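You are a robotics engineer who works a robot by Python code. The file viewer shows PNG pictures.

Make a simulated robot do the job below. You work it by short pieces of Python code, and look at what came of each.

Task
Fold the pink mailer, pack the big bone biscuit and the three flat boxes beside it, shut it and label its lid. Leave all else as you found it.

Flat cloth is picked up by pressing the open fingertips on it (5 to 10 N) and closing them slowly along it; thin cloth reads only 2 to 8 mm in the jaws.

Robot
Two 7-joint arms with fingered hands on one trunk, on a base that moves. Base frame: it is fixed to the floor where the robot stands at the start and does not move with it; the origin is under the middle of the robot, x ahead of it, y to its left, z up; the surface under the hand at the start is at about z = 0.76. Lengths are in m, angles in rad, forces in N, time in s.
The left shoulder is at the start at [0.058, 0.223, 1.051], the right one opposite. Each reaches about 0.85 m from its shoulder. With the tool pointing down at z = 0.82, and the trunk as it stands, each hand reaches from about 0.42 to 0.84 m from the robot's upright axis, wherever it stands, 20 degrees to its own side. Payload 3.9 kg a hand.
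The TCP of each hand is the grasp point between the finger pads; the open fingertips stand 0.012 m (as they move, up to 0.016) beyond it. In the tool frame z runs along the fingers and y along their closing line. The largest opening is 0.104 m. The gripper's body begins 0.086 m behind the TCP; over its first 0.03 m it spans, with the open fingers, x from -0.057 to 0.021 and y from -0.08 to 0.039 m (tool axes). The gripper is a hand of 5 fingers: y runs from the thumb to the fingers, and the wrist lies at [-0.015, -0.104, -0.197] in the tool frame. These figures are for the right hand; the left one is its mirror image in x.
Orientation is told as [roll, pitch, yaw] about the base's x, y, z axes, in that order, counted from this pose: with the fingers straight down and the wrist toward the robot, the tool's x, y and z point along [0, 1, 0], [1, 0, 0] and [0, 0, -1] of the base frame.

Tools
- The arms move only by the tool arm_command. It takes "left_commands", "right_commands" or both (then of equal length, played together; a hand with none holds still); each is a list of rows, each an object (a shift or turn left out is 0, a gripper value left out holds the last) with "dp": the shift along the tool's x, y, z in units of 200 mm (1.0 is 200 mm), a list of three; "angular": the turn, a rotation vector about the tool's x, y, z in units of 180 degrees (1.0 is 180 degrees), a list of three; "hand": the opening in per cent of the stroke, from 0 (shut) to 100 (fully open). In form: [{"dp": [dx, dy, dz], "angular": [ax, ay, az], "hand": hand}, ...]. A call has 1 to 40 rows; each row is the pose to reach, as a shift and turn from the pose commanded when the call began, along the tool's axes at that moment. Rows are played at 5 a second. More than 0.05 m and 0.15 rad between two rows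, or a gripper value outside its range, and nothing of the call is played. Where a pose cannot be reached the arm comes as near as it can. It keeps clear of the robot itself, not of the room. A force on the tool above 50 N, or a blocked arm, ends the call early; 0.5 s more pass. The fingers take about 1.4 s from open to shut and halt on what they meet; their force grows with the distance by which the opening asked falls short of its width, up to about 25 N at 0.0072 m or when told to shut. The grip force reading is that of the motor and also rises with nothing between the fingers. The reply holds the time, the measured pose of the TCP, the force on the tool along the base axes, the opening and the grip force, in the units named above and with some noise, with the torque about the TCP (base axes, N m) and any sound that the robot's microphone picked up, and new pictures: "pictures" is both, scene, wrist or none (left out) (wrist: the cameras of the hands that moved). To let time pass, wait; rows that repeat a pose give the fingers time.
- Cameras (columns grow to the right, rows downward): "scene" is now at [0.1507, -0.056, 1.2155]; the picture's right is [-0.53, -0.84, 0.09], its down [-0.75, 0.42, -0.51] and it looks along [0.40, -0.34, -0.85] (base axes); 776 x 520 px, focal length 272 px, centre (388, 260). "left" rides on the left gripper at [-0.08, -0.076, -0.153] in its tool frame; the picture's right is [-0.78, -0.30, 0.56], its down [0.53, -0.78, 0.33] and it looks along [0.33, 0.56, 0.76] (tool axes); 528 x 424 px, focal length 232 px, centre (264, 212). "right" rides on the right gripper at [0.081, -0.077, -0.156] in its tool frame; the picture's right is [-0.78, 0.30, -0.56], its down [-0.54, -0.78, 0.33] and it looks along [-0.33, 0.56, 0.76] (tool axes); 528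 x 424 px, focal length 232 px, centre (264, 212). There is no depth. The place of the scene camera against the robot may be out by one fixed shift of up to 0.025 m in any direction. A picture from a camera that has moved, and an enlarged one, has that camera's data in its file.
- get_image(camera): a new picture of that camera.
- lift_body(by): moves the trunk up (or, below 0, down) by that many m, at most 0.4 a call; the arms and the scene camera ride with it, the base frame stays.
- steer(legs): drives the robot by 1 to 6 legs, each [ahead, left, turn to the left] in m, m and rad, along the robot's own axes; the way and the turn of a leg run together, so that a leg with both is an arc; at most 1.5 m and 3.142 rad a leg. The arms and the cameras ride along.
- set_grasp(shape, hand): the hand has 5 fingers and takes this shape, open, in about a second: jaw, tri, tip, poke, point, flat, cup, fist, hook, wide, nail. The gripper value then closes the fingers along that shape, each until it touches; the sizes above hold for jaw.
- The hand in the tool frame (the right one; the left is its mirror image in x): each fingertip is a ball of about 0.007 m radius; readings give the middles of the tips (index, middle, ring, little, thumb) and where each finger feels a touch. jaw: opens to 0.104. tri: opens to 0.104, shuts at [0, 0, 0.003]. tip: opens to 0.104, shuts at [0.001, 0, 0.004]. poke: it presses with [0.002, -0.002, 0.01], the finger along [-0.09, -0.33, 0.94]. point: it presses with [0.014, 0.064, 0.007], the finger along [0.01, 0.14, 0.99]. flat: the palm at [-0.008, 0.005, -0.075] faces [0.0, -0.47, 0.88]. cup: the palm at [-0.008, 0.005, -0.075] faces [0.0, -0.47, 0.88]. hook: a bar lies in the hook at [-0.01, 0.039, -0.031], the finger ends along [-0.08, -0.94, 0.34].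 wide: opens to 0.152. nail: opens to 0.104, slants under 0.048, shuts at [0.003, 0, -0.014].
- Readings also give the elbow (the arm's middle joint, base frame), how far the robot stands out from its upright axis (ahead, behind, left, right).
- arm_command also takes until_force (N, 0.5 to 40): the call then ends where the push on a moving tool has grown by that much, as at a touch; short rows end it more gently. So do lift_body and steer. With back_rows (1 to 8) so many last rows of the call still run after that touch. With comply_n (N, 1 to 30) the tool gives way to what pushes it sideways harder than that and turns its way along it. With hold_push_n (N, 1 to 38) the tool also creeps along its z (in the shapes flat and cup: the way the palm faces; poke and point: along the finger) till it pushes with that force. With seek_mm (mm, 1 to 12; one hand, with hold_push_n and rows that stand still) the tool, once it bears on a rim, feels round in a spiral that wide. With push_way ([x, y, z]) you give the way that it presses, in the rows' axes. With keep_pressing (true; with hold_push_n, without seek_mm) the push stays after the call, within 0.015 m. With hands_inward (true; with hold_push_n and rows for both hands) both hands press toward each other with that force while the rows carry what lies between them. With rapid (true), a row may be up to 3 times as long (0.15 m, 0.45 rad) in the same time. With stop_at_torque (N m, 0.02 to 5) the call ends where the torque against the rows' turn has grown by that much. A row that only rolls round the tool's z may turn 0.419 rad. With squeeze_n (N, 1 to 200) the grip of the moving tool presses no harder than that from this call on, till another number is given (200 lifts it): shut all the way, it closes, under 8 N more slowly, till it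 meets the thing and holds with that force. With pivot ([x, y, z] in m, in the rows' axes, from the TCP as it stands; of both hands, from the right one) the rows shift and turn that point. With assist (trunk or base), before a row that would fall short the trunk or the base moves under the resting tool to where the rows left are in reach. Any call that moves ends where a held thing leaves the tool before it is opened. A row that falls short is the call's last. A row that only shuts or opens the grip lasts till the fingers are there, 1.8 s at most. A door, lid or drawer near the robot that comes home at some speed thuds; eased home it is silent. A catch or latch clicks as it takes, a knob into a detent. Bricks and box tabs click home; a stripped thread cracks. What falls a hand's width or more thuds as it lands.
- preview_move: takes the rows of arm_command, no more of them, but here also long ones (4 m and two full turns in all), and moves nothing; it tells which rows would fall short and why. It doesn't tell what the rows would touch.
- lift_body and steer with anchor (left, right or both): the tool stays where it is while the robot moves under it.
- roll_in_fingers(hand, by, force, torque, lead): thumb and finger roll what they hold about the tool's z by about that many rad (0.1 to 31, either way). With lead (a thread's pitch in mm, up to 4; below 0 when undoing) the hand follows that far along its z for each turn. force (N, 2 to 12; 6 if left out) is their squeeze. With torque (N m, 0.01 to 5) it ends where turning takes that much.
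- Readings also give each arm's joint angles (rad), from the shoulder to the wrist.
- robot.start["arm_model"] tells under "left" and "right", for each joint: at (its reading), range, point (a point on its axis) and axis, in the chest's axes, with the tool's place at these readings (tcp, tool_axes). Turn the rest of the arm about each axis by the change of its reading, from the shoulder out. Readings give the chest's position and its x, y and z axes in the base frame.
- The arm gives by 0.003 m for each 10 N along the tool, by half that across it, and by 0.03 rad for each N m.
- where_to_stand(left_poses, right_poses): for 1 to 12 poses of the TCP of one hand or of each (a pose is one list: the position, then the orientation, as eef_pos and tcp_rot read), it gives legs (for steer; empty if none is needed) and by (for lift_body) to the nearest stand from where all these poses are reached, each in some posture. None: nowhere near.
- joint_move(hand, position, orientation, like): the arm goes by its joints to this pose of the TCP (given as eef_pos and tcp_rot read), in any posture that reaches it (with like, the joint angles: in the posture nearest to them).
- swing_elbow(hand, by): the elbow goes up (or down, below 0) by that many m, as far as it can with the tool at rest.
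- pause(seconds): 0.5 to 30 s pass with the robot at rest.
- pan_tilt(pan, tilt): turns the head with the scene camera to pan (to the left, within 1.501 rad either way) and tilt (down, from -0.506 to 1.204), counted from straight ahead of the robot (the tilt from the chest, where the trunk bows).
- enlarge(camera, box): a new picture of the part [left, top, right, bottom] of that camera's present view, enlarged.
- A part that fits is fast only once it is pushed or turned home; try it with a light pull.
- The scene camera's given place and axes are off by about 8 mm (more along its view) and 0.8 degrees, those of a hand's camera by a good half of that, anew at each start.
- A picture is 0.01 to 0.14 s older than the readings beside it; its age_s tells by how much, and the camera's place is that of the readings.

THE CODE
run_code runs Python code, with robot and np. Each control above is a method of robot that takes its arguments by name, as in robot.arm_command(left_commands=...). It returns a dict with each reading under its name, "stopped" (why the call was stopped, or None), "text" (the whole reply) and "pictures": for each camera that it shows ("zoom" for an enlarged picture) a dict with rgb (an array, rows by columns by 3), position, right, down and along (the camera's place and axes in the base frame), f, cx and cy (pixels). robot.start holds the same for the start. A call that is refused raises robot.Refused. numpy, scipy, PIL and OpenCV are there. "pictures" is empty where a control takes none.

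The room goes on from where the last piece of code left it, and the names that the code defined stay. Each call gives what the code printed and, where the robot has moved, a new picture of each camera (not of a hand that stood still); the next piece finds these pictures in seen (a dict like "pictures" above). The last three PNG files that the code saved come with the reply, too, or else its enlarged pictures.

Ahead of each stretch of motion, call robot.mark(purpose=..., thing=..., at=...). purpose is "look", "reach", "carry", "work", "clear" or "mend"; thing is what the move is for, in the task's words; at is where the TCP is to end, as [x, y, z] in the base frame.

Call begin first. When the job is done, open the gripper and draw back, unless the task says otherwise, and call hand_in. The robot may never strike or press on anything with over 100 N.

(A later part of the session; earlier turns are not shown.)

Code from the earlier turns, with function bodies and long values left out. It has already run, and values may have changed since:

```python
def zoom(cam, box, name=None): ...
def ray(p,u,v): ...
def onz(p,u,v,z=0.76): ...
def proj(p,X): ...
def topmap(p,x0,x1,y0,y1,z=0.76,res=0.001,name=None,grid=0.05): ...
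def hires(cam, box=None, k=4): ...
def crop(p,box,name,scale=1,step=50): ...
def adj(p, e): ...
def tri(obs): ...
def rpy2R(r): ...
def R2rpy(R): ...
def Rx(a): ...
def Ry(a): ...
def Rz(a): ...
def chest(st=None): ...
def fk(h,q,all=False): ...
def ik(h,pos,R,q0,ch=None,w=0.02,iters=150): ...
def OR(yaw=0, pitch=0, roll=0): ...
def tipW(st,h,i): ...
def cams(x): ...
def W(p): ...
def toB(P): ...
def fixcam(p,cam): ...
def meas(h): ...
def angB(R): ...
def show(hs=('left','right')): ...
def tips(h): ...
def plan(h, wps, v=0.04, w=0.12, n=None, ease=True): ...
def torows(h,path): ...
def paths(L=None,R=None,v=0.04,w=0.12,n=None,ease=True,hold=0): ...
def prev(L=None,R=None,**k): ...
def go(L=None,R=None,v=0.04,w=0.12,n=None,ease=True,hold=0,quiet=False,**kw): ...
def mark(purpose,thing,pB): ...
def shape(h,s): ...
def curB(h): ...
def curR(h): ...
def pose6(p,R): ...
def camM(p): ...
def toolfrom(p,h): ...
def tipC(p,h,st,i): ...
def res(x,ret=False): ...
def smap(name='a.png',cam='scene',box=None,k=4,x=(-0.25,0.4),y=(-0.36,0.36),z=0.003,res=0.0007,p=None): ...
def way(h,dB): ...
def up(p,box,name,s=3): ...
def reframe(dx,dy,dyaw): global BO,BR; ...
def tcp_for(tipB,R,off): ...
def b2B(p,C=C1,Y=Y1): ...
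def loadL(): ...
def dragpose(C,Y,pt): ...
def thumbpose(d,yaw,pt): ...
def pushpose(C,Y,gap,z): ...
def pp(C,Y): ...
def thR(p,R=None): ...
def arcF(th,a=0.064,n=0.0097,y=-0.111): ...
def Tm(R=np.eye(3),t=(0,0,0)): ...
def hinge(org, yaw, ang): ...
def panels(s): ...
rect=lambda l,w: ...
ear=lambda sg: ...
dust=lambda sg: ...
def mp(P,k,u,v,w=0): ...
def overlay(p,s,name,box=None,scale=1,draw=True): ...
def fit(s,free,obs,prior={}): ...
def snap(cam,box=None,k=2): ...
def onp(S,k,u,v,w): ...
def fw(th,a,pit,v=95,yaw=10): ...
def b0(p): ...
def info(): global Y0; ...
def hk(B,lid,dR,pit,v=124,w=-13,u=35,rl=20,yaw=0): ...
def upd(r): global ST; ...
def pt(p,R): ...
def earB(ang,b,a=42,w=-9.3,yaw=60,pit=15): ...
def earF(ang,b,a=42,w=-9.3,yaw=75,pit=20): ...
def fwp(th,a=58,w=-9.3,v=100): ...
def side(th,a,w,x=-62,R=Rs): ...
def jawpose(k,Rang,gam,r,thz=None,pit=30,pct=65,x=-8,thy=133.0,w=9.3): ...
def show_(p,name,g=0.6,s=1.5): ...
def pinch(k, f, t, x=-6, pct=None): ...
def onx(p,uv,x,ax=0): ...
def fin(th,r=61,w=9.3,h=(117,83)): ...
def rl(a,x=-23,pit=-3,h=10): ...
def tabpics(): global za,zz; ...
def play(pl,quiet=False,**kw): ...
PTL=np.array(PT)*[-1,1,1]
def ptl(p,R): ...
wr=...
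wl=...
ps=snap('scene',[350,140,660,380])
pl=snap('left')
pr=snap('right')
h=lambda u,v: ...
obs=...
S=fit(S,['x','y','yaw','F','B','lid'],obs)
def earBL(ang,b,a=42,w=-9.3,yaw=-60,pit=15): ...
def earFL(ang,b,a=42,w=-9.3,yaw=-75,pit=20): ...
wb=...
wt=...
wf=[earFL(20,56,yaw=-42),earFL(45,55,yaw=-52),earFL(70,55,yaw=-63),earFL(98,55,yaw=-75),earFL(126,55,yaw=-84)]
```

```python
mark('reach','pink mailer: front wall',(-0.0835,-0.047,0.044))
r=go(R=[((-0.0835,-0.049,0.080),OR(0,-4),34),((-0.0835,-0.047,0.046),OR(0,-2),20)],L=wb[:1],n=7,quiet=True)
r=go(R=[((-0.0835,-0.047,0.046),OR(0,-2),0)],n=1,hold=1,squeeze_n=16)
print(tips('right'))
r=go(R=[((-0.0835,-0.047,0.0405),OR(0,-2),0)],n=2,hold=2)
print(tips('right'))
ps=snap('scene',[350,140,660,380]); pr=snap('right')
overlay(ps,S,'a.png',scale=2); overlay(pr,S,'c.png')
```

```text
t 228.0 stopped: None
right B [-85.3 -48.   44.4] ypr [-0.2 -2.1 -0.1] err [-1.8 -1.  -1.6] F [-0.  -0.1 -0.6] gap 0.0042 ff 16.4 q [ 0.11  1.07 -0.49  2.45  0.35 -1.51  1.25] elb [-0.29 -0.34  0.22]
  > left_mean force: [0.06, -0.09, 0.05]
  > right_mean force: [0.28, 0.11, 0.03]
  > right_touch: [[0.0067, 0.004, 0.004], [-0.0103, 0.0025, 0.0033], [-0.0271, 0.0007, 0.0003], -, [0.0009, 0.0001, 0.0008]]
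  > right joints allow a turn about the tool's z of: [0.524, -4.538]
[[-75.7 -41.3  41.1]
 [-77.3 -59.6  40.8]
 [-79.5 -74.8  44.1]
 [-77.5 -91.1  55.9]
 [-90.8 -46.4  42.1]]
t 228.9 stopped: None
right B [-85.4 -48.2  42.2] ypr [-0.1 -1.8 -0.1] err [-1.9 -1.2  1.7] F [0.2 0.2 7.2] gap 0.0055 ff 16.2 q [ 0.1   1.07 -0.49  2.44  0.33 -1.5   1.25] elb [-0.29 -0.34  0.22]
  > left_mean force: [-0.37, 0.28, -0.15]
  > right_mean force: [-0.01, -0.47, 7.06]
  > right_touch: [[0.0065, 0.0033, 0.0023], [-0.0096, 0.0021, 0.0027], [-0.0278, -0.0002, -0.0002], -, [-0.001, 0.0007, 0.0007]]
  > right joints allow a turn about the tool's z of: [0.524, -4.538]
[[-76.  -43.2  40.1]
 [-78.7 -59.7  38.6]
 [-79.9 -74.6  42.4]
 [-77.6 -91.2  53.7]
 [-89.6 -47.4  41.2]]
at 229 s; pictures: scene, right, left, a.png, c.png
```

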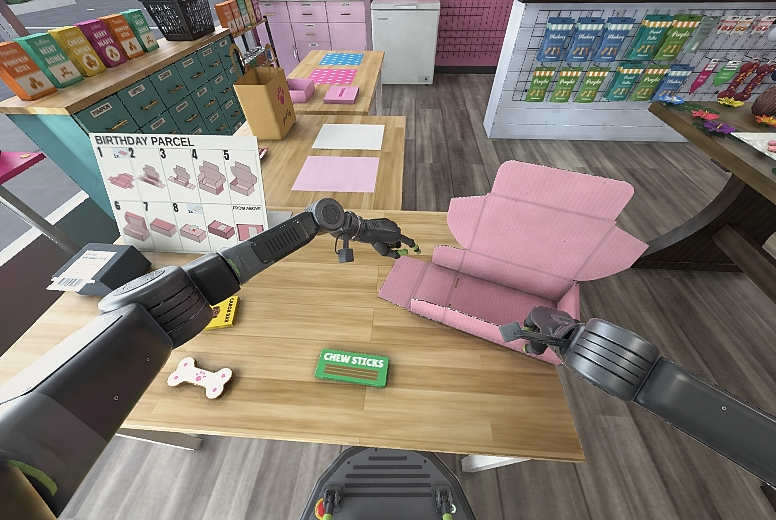

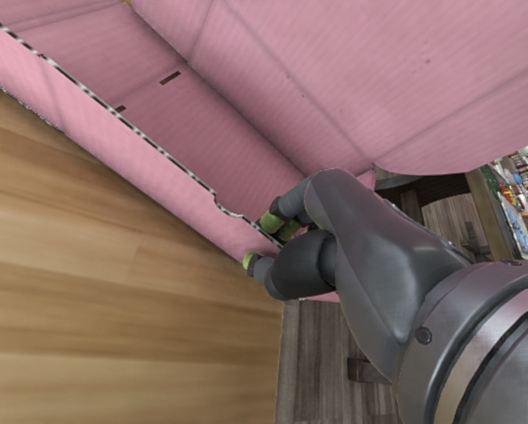

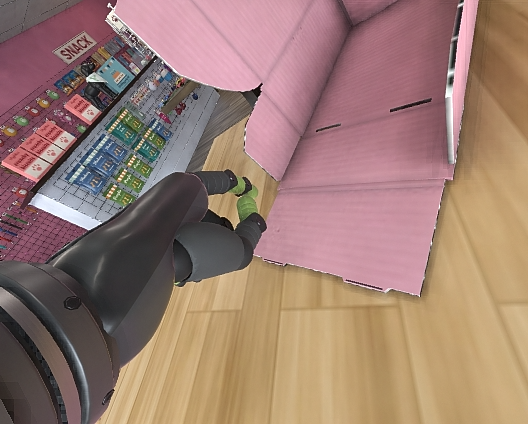

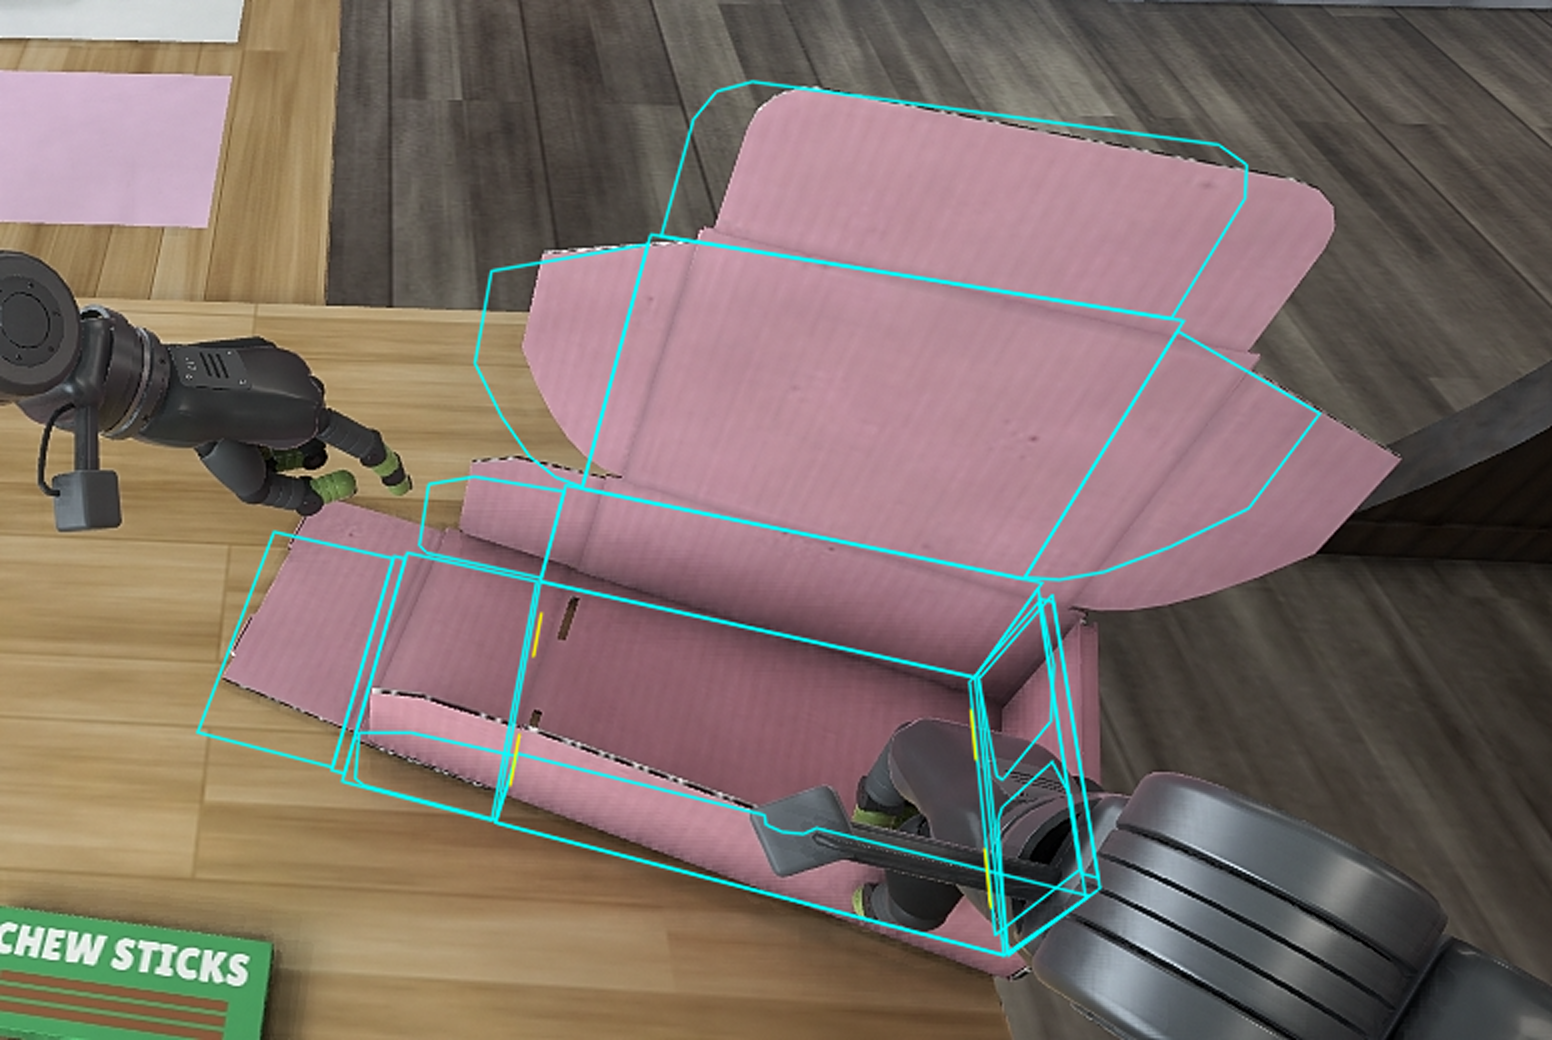

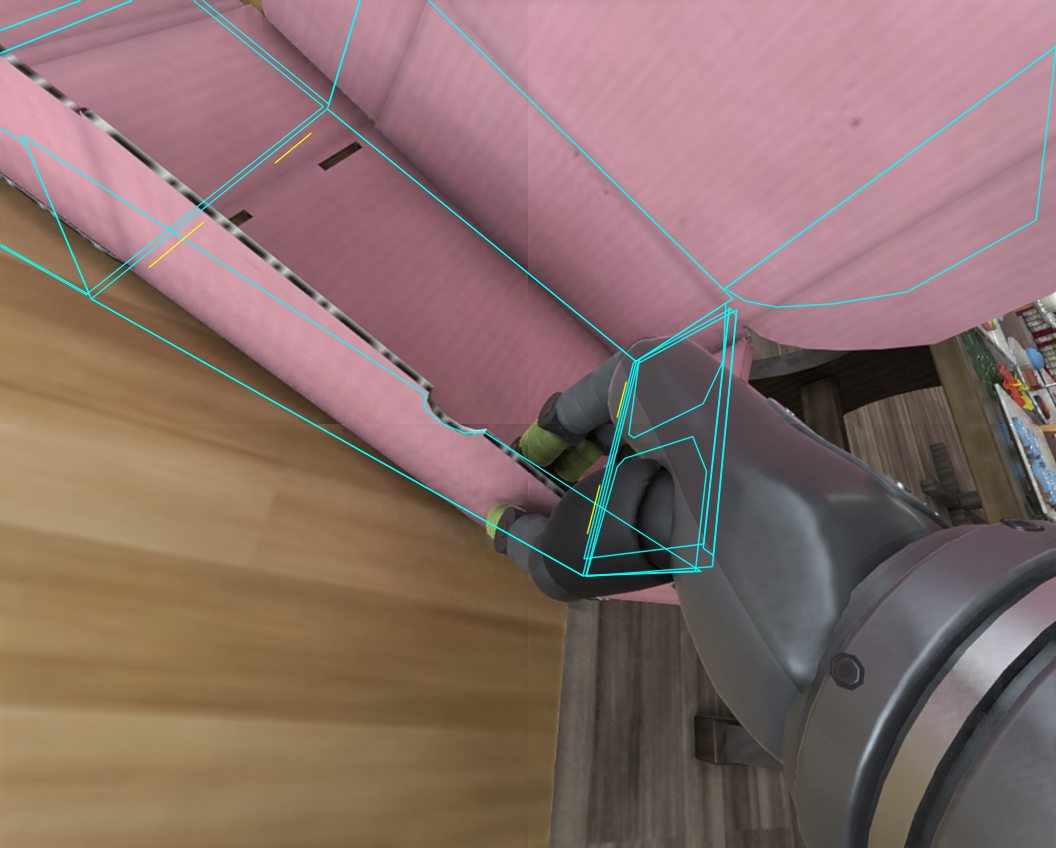

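```python
pl=snap('left')
obs=[(ps,[(('iL',75.2,73.2),h(223,679)),(('eBL',74,-58.2),h(472,463)),(('eFL',74,58.2),h(372,690)),(('dL',69,-119),h(543,252)),(('dR',69,119),h(1400,459)),(('base',57.6,116.6),h(576,598)),(('base',25.8,116.6),h(563,639))]),
 (pl,[(('iL',75.2,73.2),(838,592)),(('base',57.6,116.6),(633,262)),(('base',25.8,116.6),(682,249)),(('base',-25.8,116.6),(780,219)),(('base',-57.6,116.6),(863,198))]),
 (pr,[(('base',57.6,116.6),(359,145)),(('base',25.8,116.6),(322,167)),(('base',-25.8,116.6),(250,213)),(('F',76.2,11),(486,431))])]
S=fit(S,['x','y','yaw','F','B','lid'],obs)
pm=smap('a.png',x=(-0.45,0.35),y=(-0.2,0.95),res=0.0008,z=0.003)
```

```text
{'x': np.float64(2.8), 'y': np.float64(-10.8), 'yaw': np.float64(-6.9), 'F': np.float64(86.9), 'B': np.float64(86.4), 'lid': np.float64(-6.0)} res [3, -1, 2, 0, 3, 0, 4, 2, -5, 1, 1, 0, 0, 0, 1, -11, 1, -1, -1, -1, 1, 5, -6, 3, -1, -1, -1, 2, -4, 2, -2, -1]
at 229 s; pictures: a.png
```

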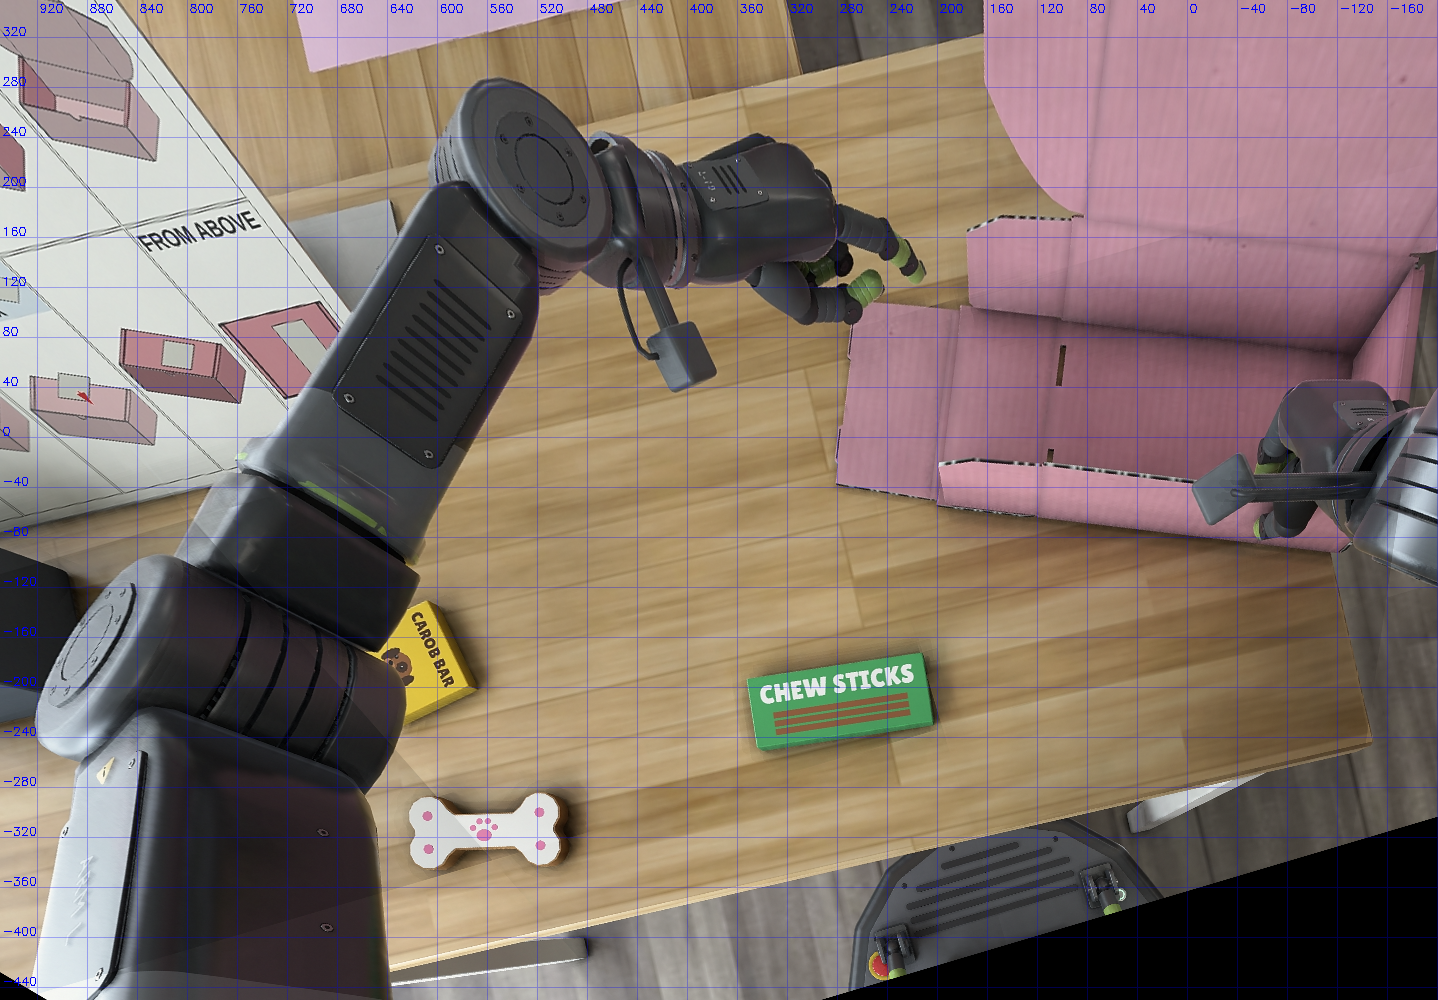

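```python
def boxmove(hd,S,x,y,yaw,dz=0,hand=None):
    # hand pose that takes the box from pose S to (x,y,yaw), mm/deg in B
    p=curB(hd); R=curR(hd); D=Rz(yaw-S['yaw'])
    return (D@(p-np.array([S['x'],S['y'],0])/1000)+np.array([x,y,dz])/1000, D@R, hand)
tgt=(10,35,6)
w1=boxmove('right',S,S['x'],S['y']+3,S['yaw']+1,dz=6); w2=boxmove('right',S,*tgt,dz=6); w3=boxmove('right',S,*tgt,dz=-2)
S0=dict(S); S.update(x=tgt[0],y=tgt[1],yaw=tgt[2])
wl=earBL(0,95,w=-19,yaw=-56+6)
mark('carry','pink mailer',w3[0])
r=go(R=[w1,w2],L=[wl],n=9,quiet=True)
r=go(R=[w3],n=2,hold=1)
ps=snap('scene',[300,140,610,380]); pl=snap('left'); pr=snap('right')
overlay(ps,S,'a.png',scale=2); overlay(pl,S,'b.png'); overlay(pr,S,'c.png')
```

```text
t 233.0 stopped: None
right B [-67.8 -20.4  42.2] ypr [12.6 -1.5 -0.1] err [-1.7 -0.9  3.7] F [-2.2 -3.7 11.7] gap 0.0036 ff 16.0 q [ 0.2   1.04 -0.54  2.37  0.42 -1.38  1.03] elb [-0.28 -0.33  0.21]
  > right_touch: [[0.0083, 0.005, 0.0023], [-0.0088, 0.0011, 0.003], -, -, [0.0, -0.0006, 0.0022]]
  > right joints allow a turn about the tool's z of: [0.698, -4.189]
at 233 s; pictures: scene, right, left, a.png, b.png, c.png
```

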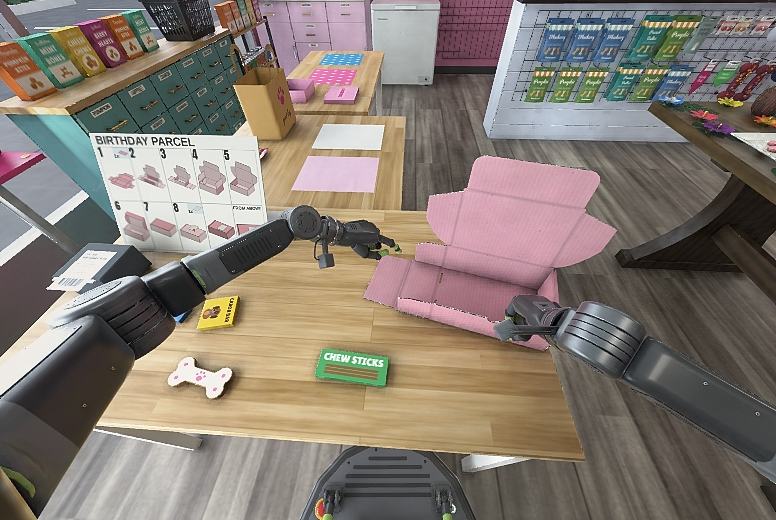

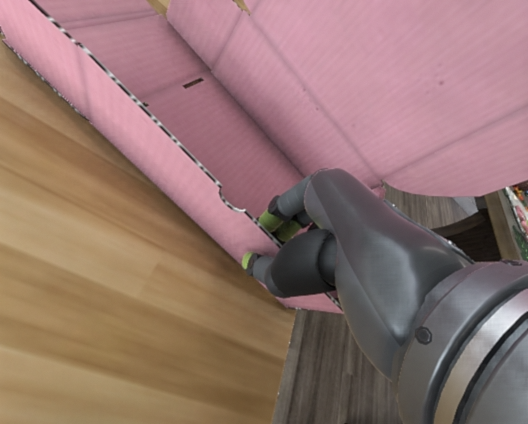

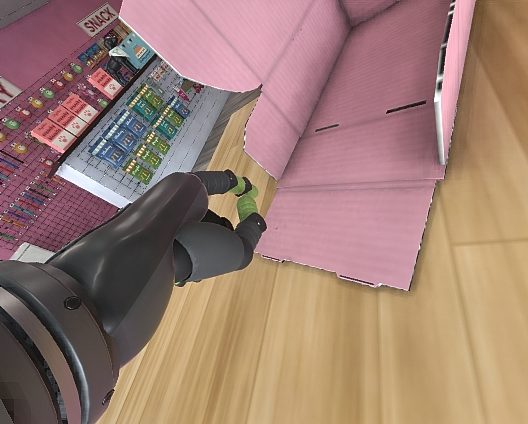

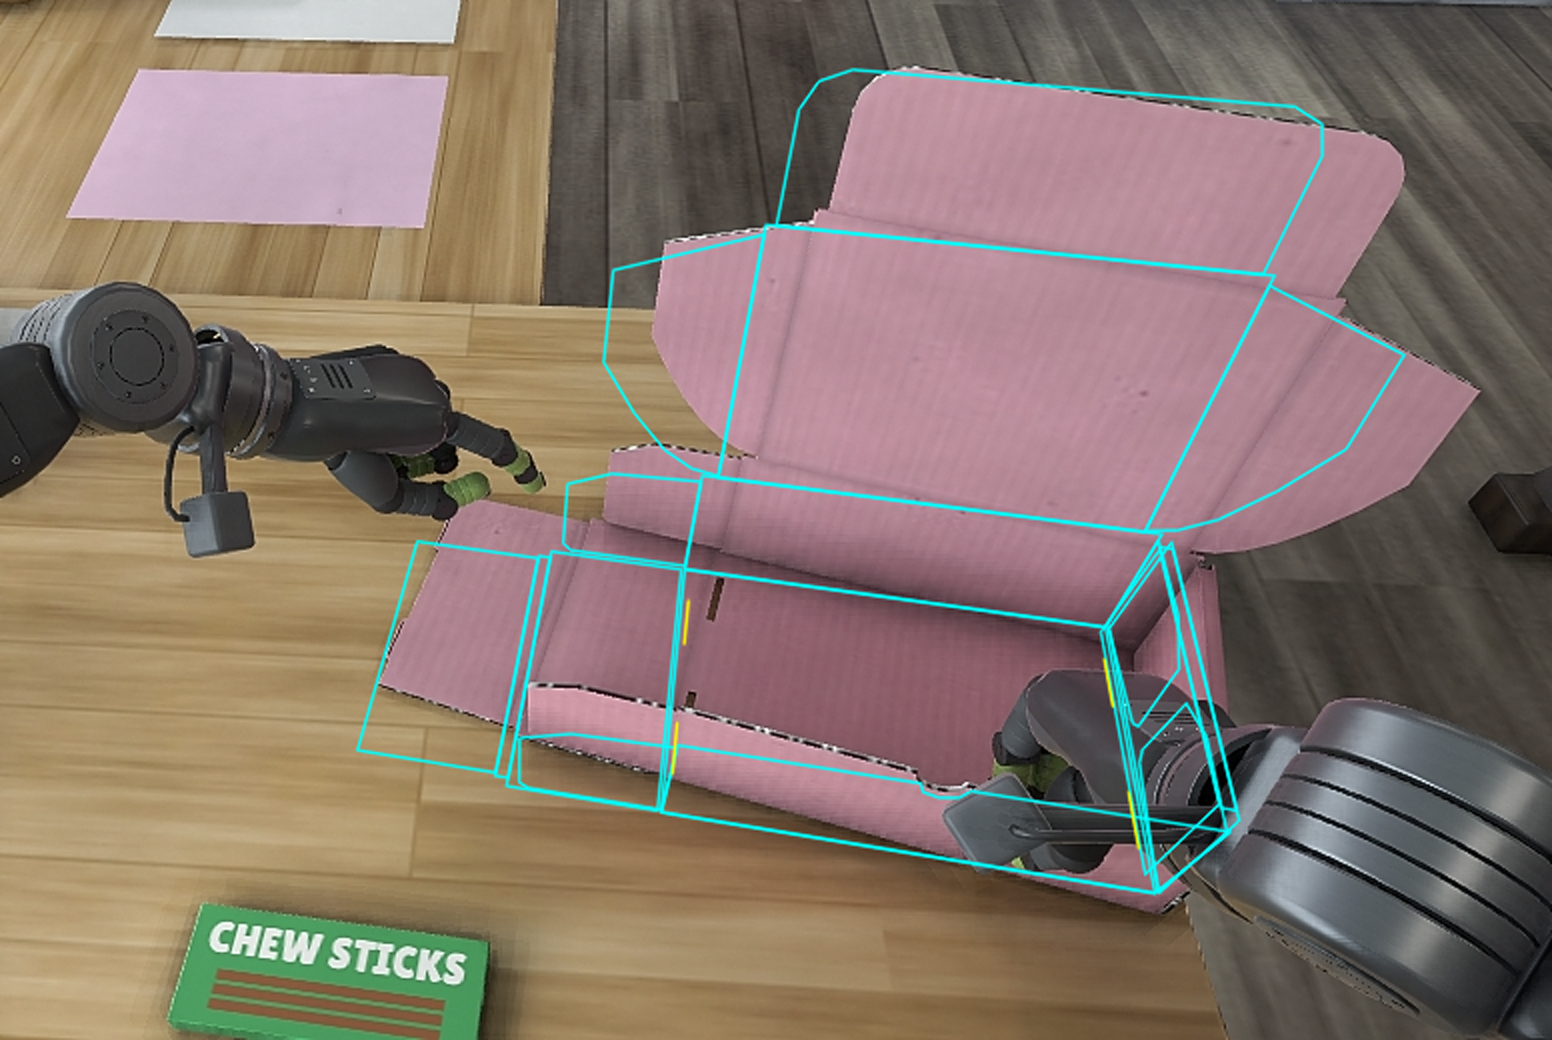

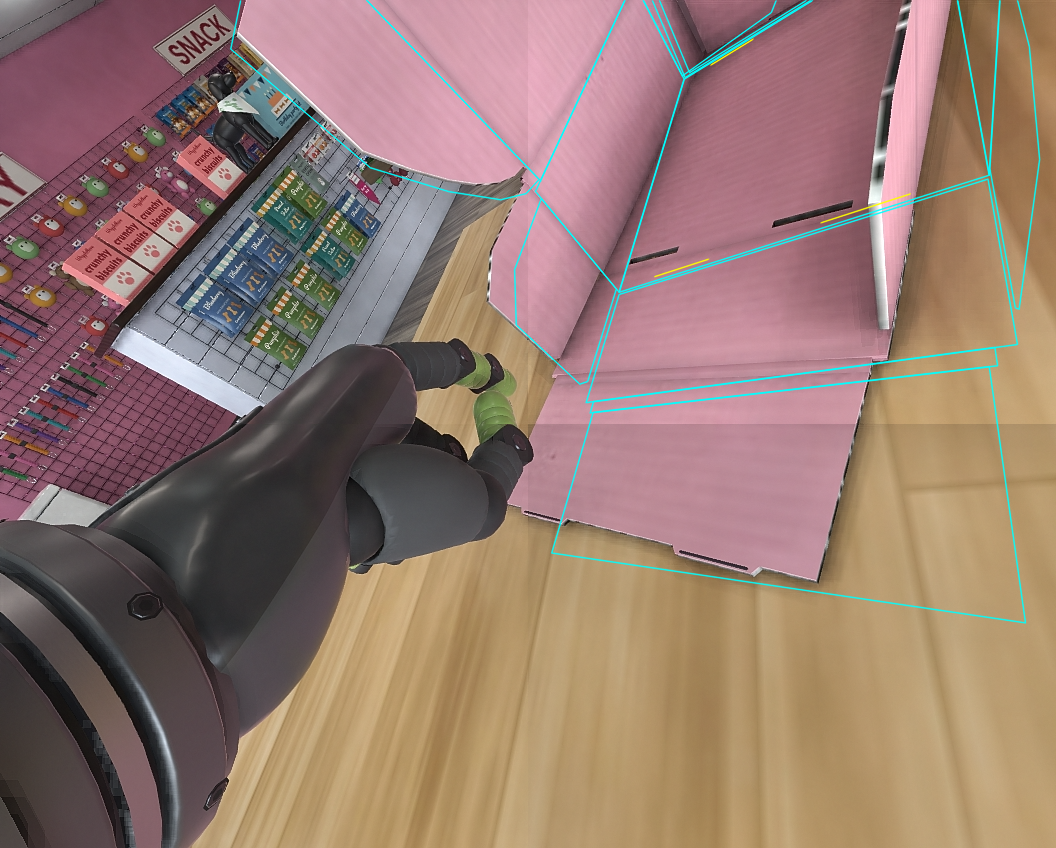

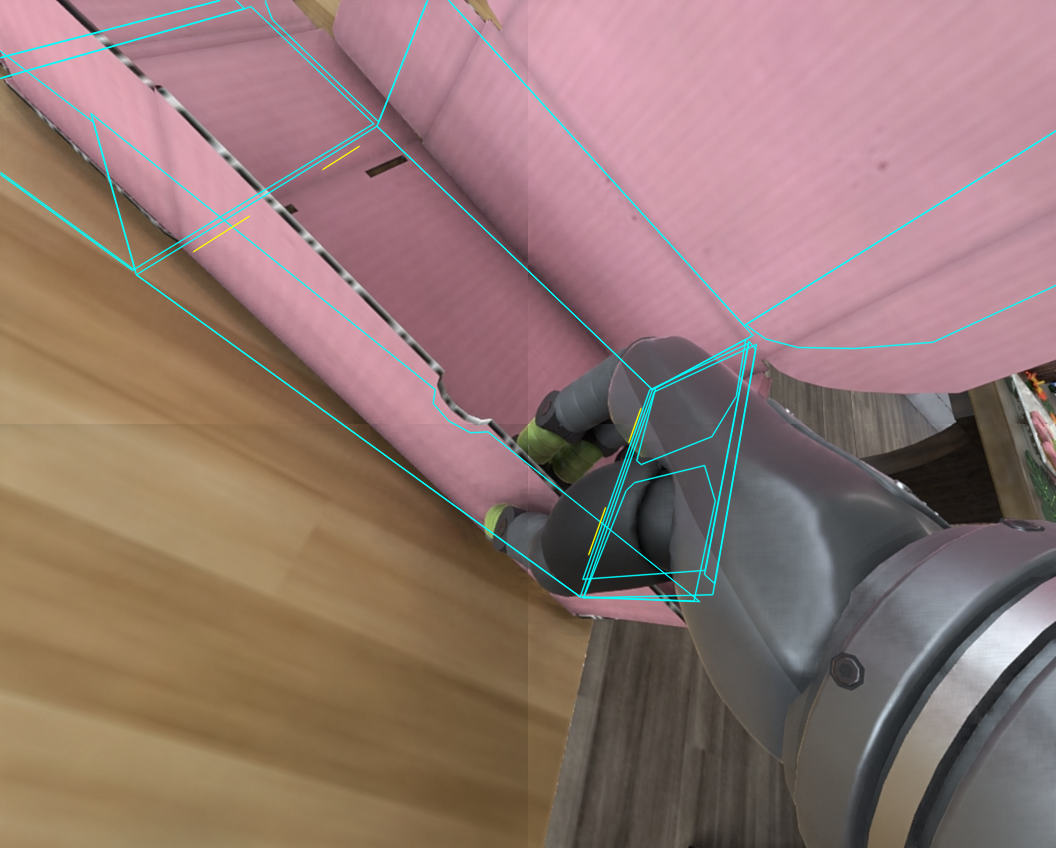

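```python
obs=[(ps,[(('iL',75.2,73.2),h(378,684)),(('eBL',74,-58.2),h(610,451)),(('eFL',74,58.2),h(529,685)),(('dL',69,-119),h(665,242)),(('dR',69,119),h(1480,392)),(('base',57.6,116.6),h(719,578)),(('base',25.8,116.6),h(711,620))]),
 (pl,[(('iL',75.2,73.2),(819,581)),(('base',57.6,116.6),(631,262)),(('base',25.8,116.6),(678,250)),(('base',-25.8,116.6),(774,223)),(('base',-57.6,116.6),(852,204)),(('eBL',74,-58.2),(489,298))]),
 (pr,[(('base',57.6,116.6),(404,159)),(('base',25.8,116.6),(368,174)),(('base',-25.8,116.6),(296,206)),(('F',76.2,11),(490,421))])]
S=fit(S,['x','y','yaw','F','B','lid'],obs)
reframe(S['x']/1000,S['y']/1000,S['yaw']); S.update(x=0,y=0,yaw=0)
print(tips('left')[0],angB(meas('left')[1]))
wb=[earBL(0,88,w=-17,yaw=-54),earBL(0,60,w=-15,yaw=-56),earBL(20,56,yaw=-57),earBL(45,55,yaw=-58),earBL(70,55),earBL(98,55),earBL(125,55)]
mark('work','pink mailer: left back ear',wb[-1][0])
r=go(L=wb,n=14,hold=1)
print(tips('left')[0])
ps=snap('scene',[300,140,610,380]); pl=snap('left')
S['eBL']=125
overlay(ps,S,'a.png',scale=2); overlay(pl,S,'b.png')
```

```text
{'x': np.float64(15.6), 'y': np.float64(25.2), 'yaw': np.float64(-1.5), 'F': np.float64(86.9), 'B': np.float64(84.9), 'lid': np.float64(-2.7)} res [3, 1, 3, 0, 2, 0, 3, 2, -4, 1, 3, 1, 1, 0, -1, 2, 2, 5, 1, 4, 1, 9, -2, 7, 1, 15, 3, -1, 1, 3, -3, 6, 2, 2]
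frame [ 0.2776 -0.658   0.76  ] -38.41791379253099
[ 63.3 237.9  42. ] [-48.4  14.7   0.2]
t 237.1 stopped: None
left B [ 15.5 157.   31.6] ypr [-59.8  14.9   0.3] err [ 1.4 -1.2  1.2] F [-1.6  0.5  1. ] gap 0.0 ff 0.0 q [ 1.13  0.27 -1.36  1.25  1.6  -0.68 -0.67] elb [-0.3   0.46  0.23]
  > left_touch: [[-0.0103, 0.0704, 0.0046], -, -, -, -]
  > right_touch: [[0.0067, 0.0046, 0.003], [-0.0095, 0.0012, 0.0024], -, -, [-0.0009, 0.0006, 0.0021]]
  > left joints allow a turn about the tool's z of: [1.047, -0.175]
[34.5 96.9 48.6]
at 237 s; pictures: scene, left, a.png, b.png
```

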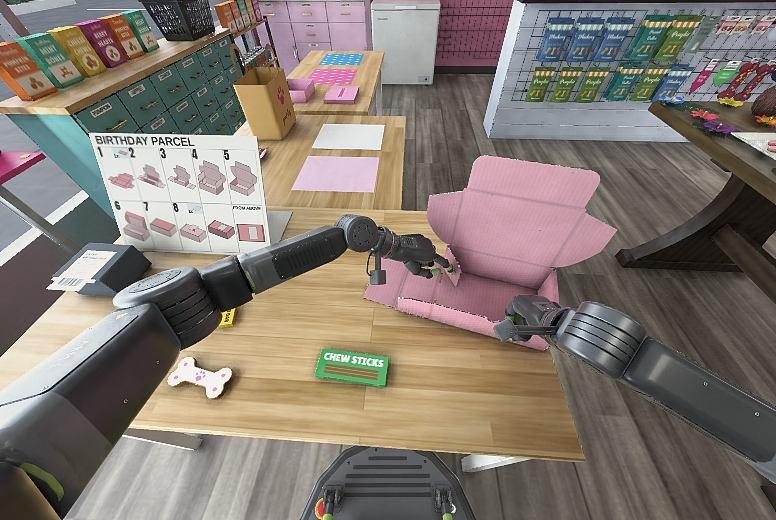

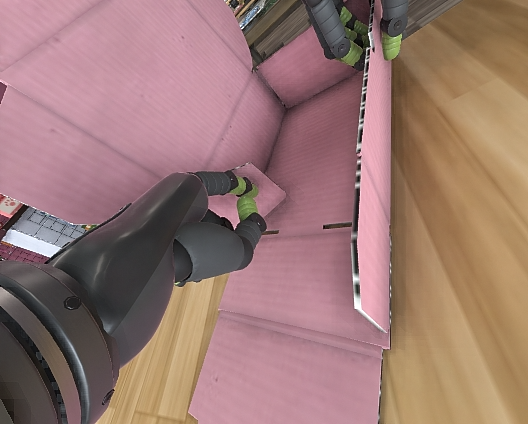

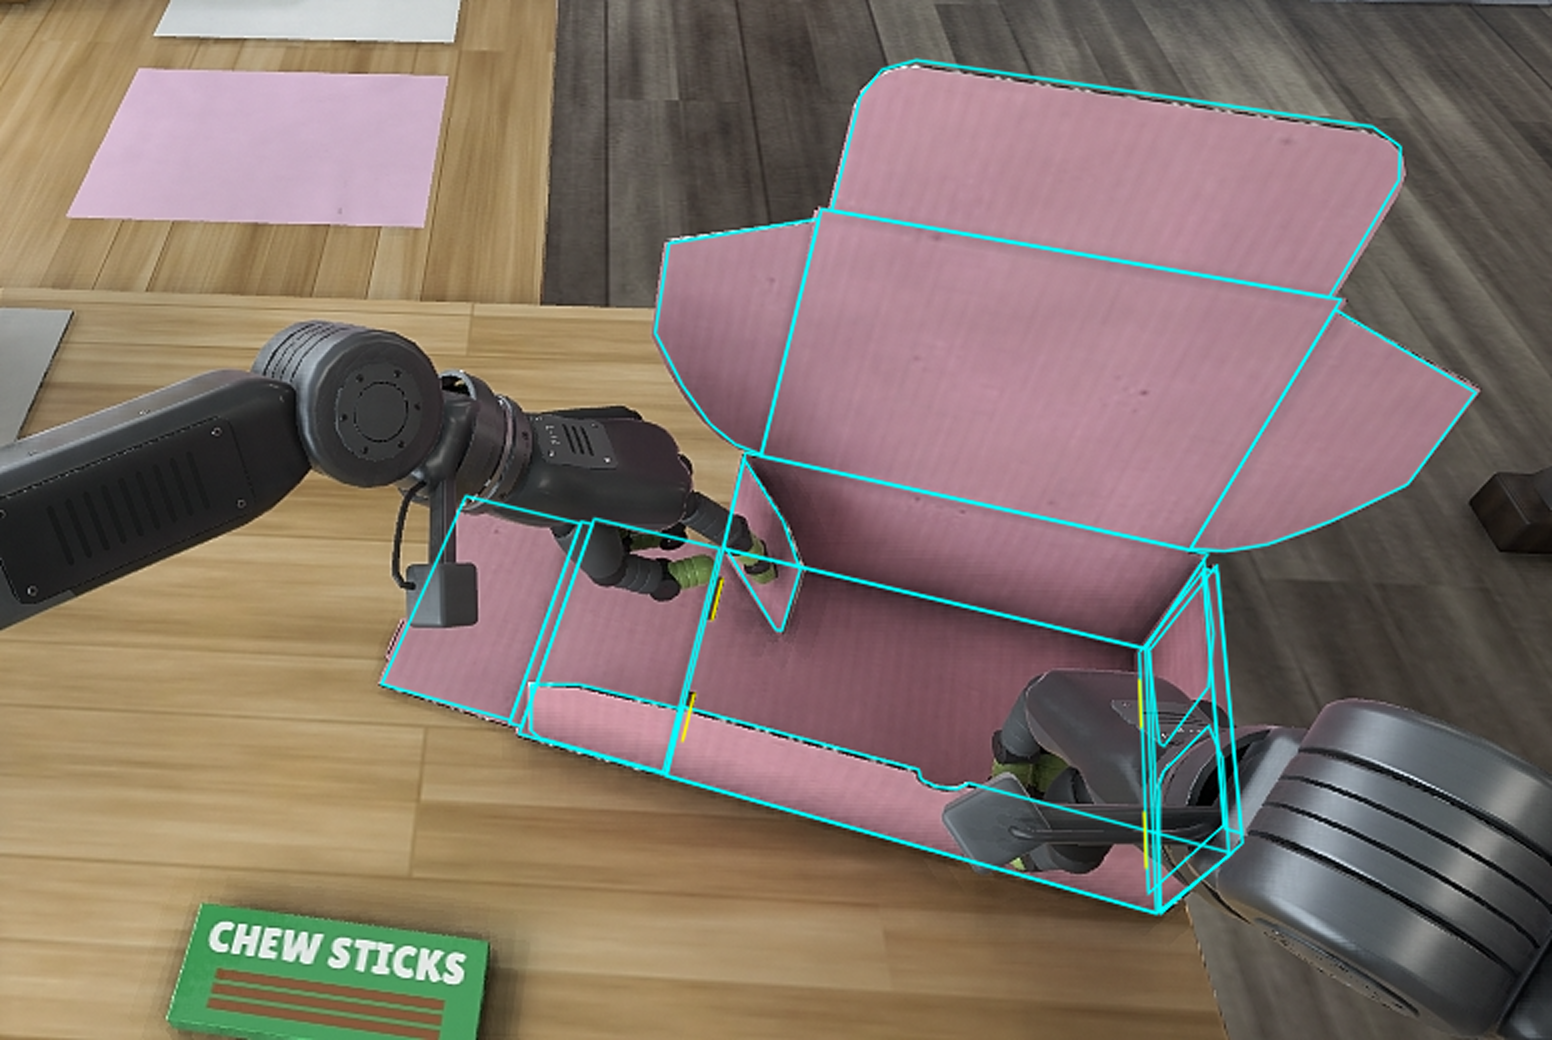

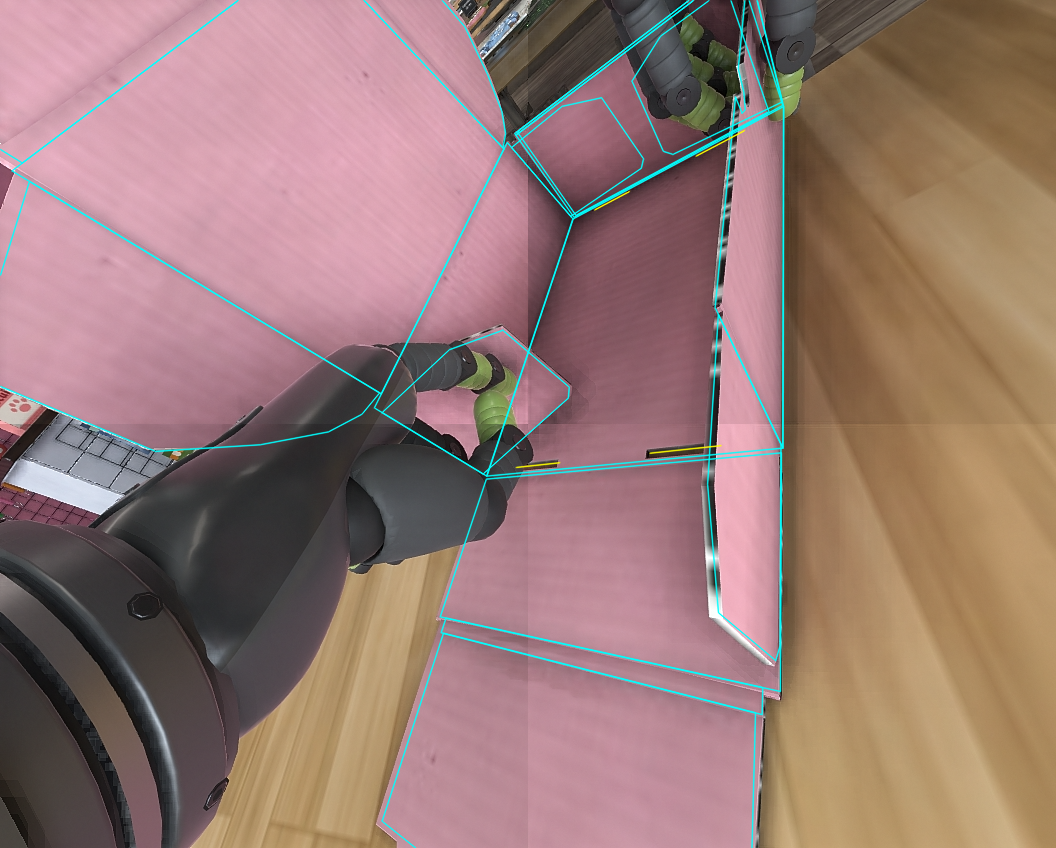

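```python
wt=[earBL(95,58,w=-14),ptl((-0.015,0.190,0.046),OR(-52,17)),ptl((-0.070,0.220,0.046),OR(-44,19)),earFL(0,88,w=-20,yaw=-38),earFL(0,60,w=-15,yaw=-38)]
wf=[earFL(20,56,yaw=-42),earFL(45,55,yaw=-52),earFL(70,55,yaw=-63),earFL(98,55,yaw=-75),earFL(127,55,yaw=-84)]
mark('work','pink mailer: left front ear',wf[-1][0])
r=go(L=wt+wf,n=22,hold=1)
print(tips('left')[0])
ps=snap('scene',[300,140,610,380]); pl=snap('left')
S['eBL']=85; S['eFL']=127
overlay(ps,S,'a.png',scale=2); overlay(pl,S,'b.png')
```

```text
t 241.9 stopped: None
left B [-25.9 157.   24.8] ypr [-83.8  19.9  -0. ] err [ 0.1 -0.4  1.5] F [ 0.3  0.5 -0.2] gap 0.0958 ff 0.0 q [ 1.1   0.23 -1.3   1.08  2.02 -1.   -1.34] elb [-0.3   0.45  0.22]
  > left_touch: [[-0.0192, 0.0675, 0.0055], -, -, -, -]
  > right_touch: [[0.0072, 0.0044, 0.0028], [-0.0091, 0.0009, 0.0032], -, -, [-0.0003, 0.0004, 0.0023]]
  > left joints allow a turn about the tool's z of: [0.873, -0.524]
[-33.7  95.9  45.9]
at 242 s; pictures: scene, left, a.png, b.png
```

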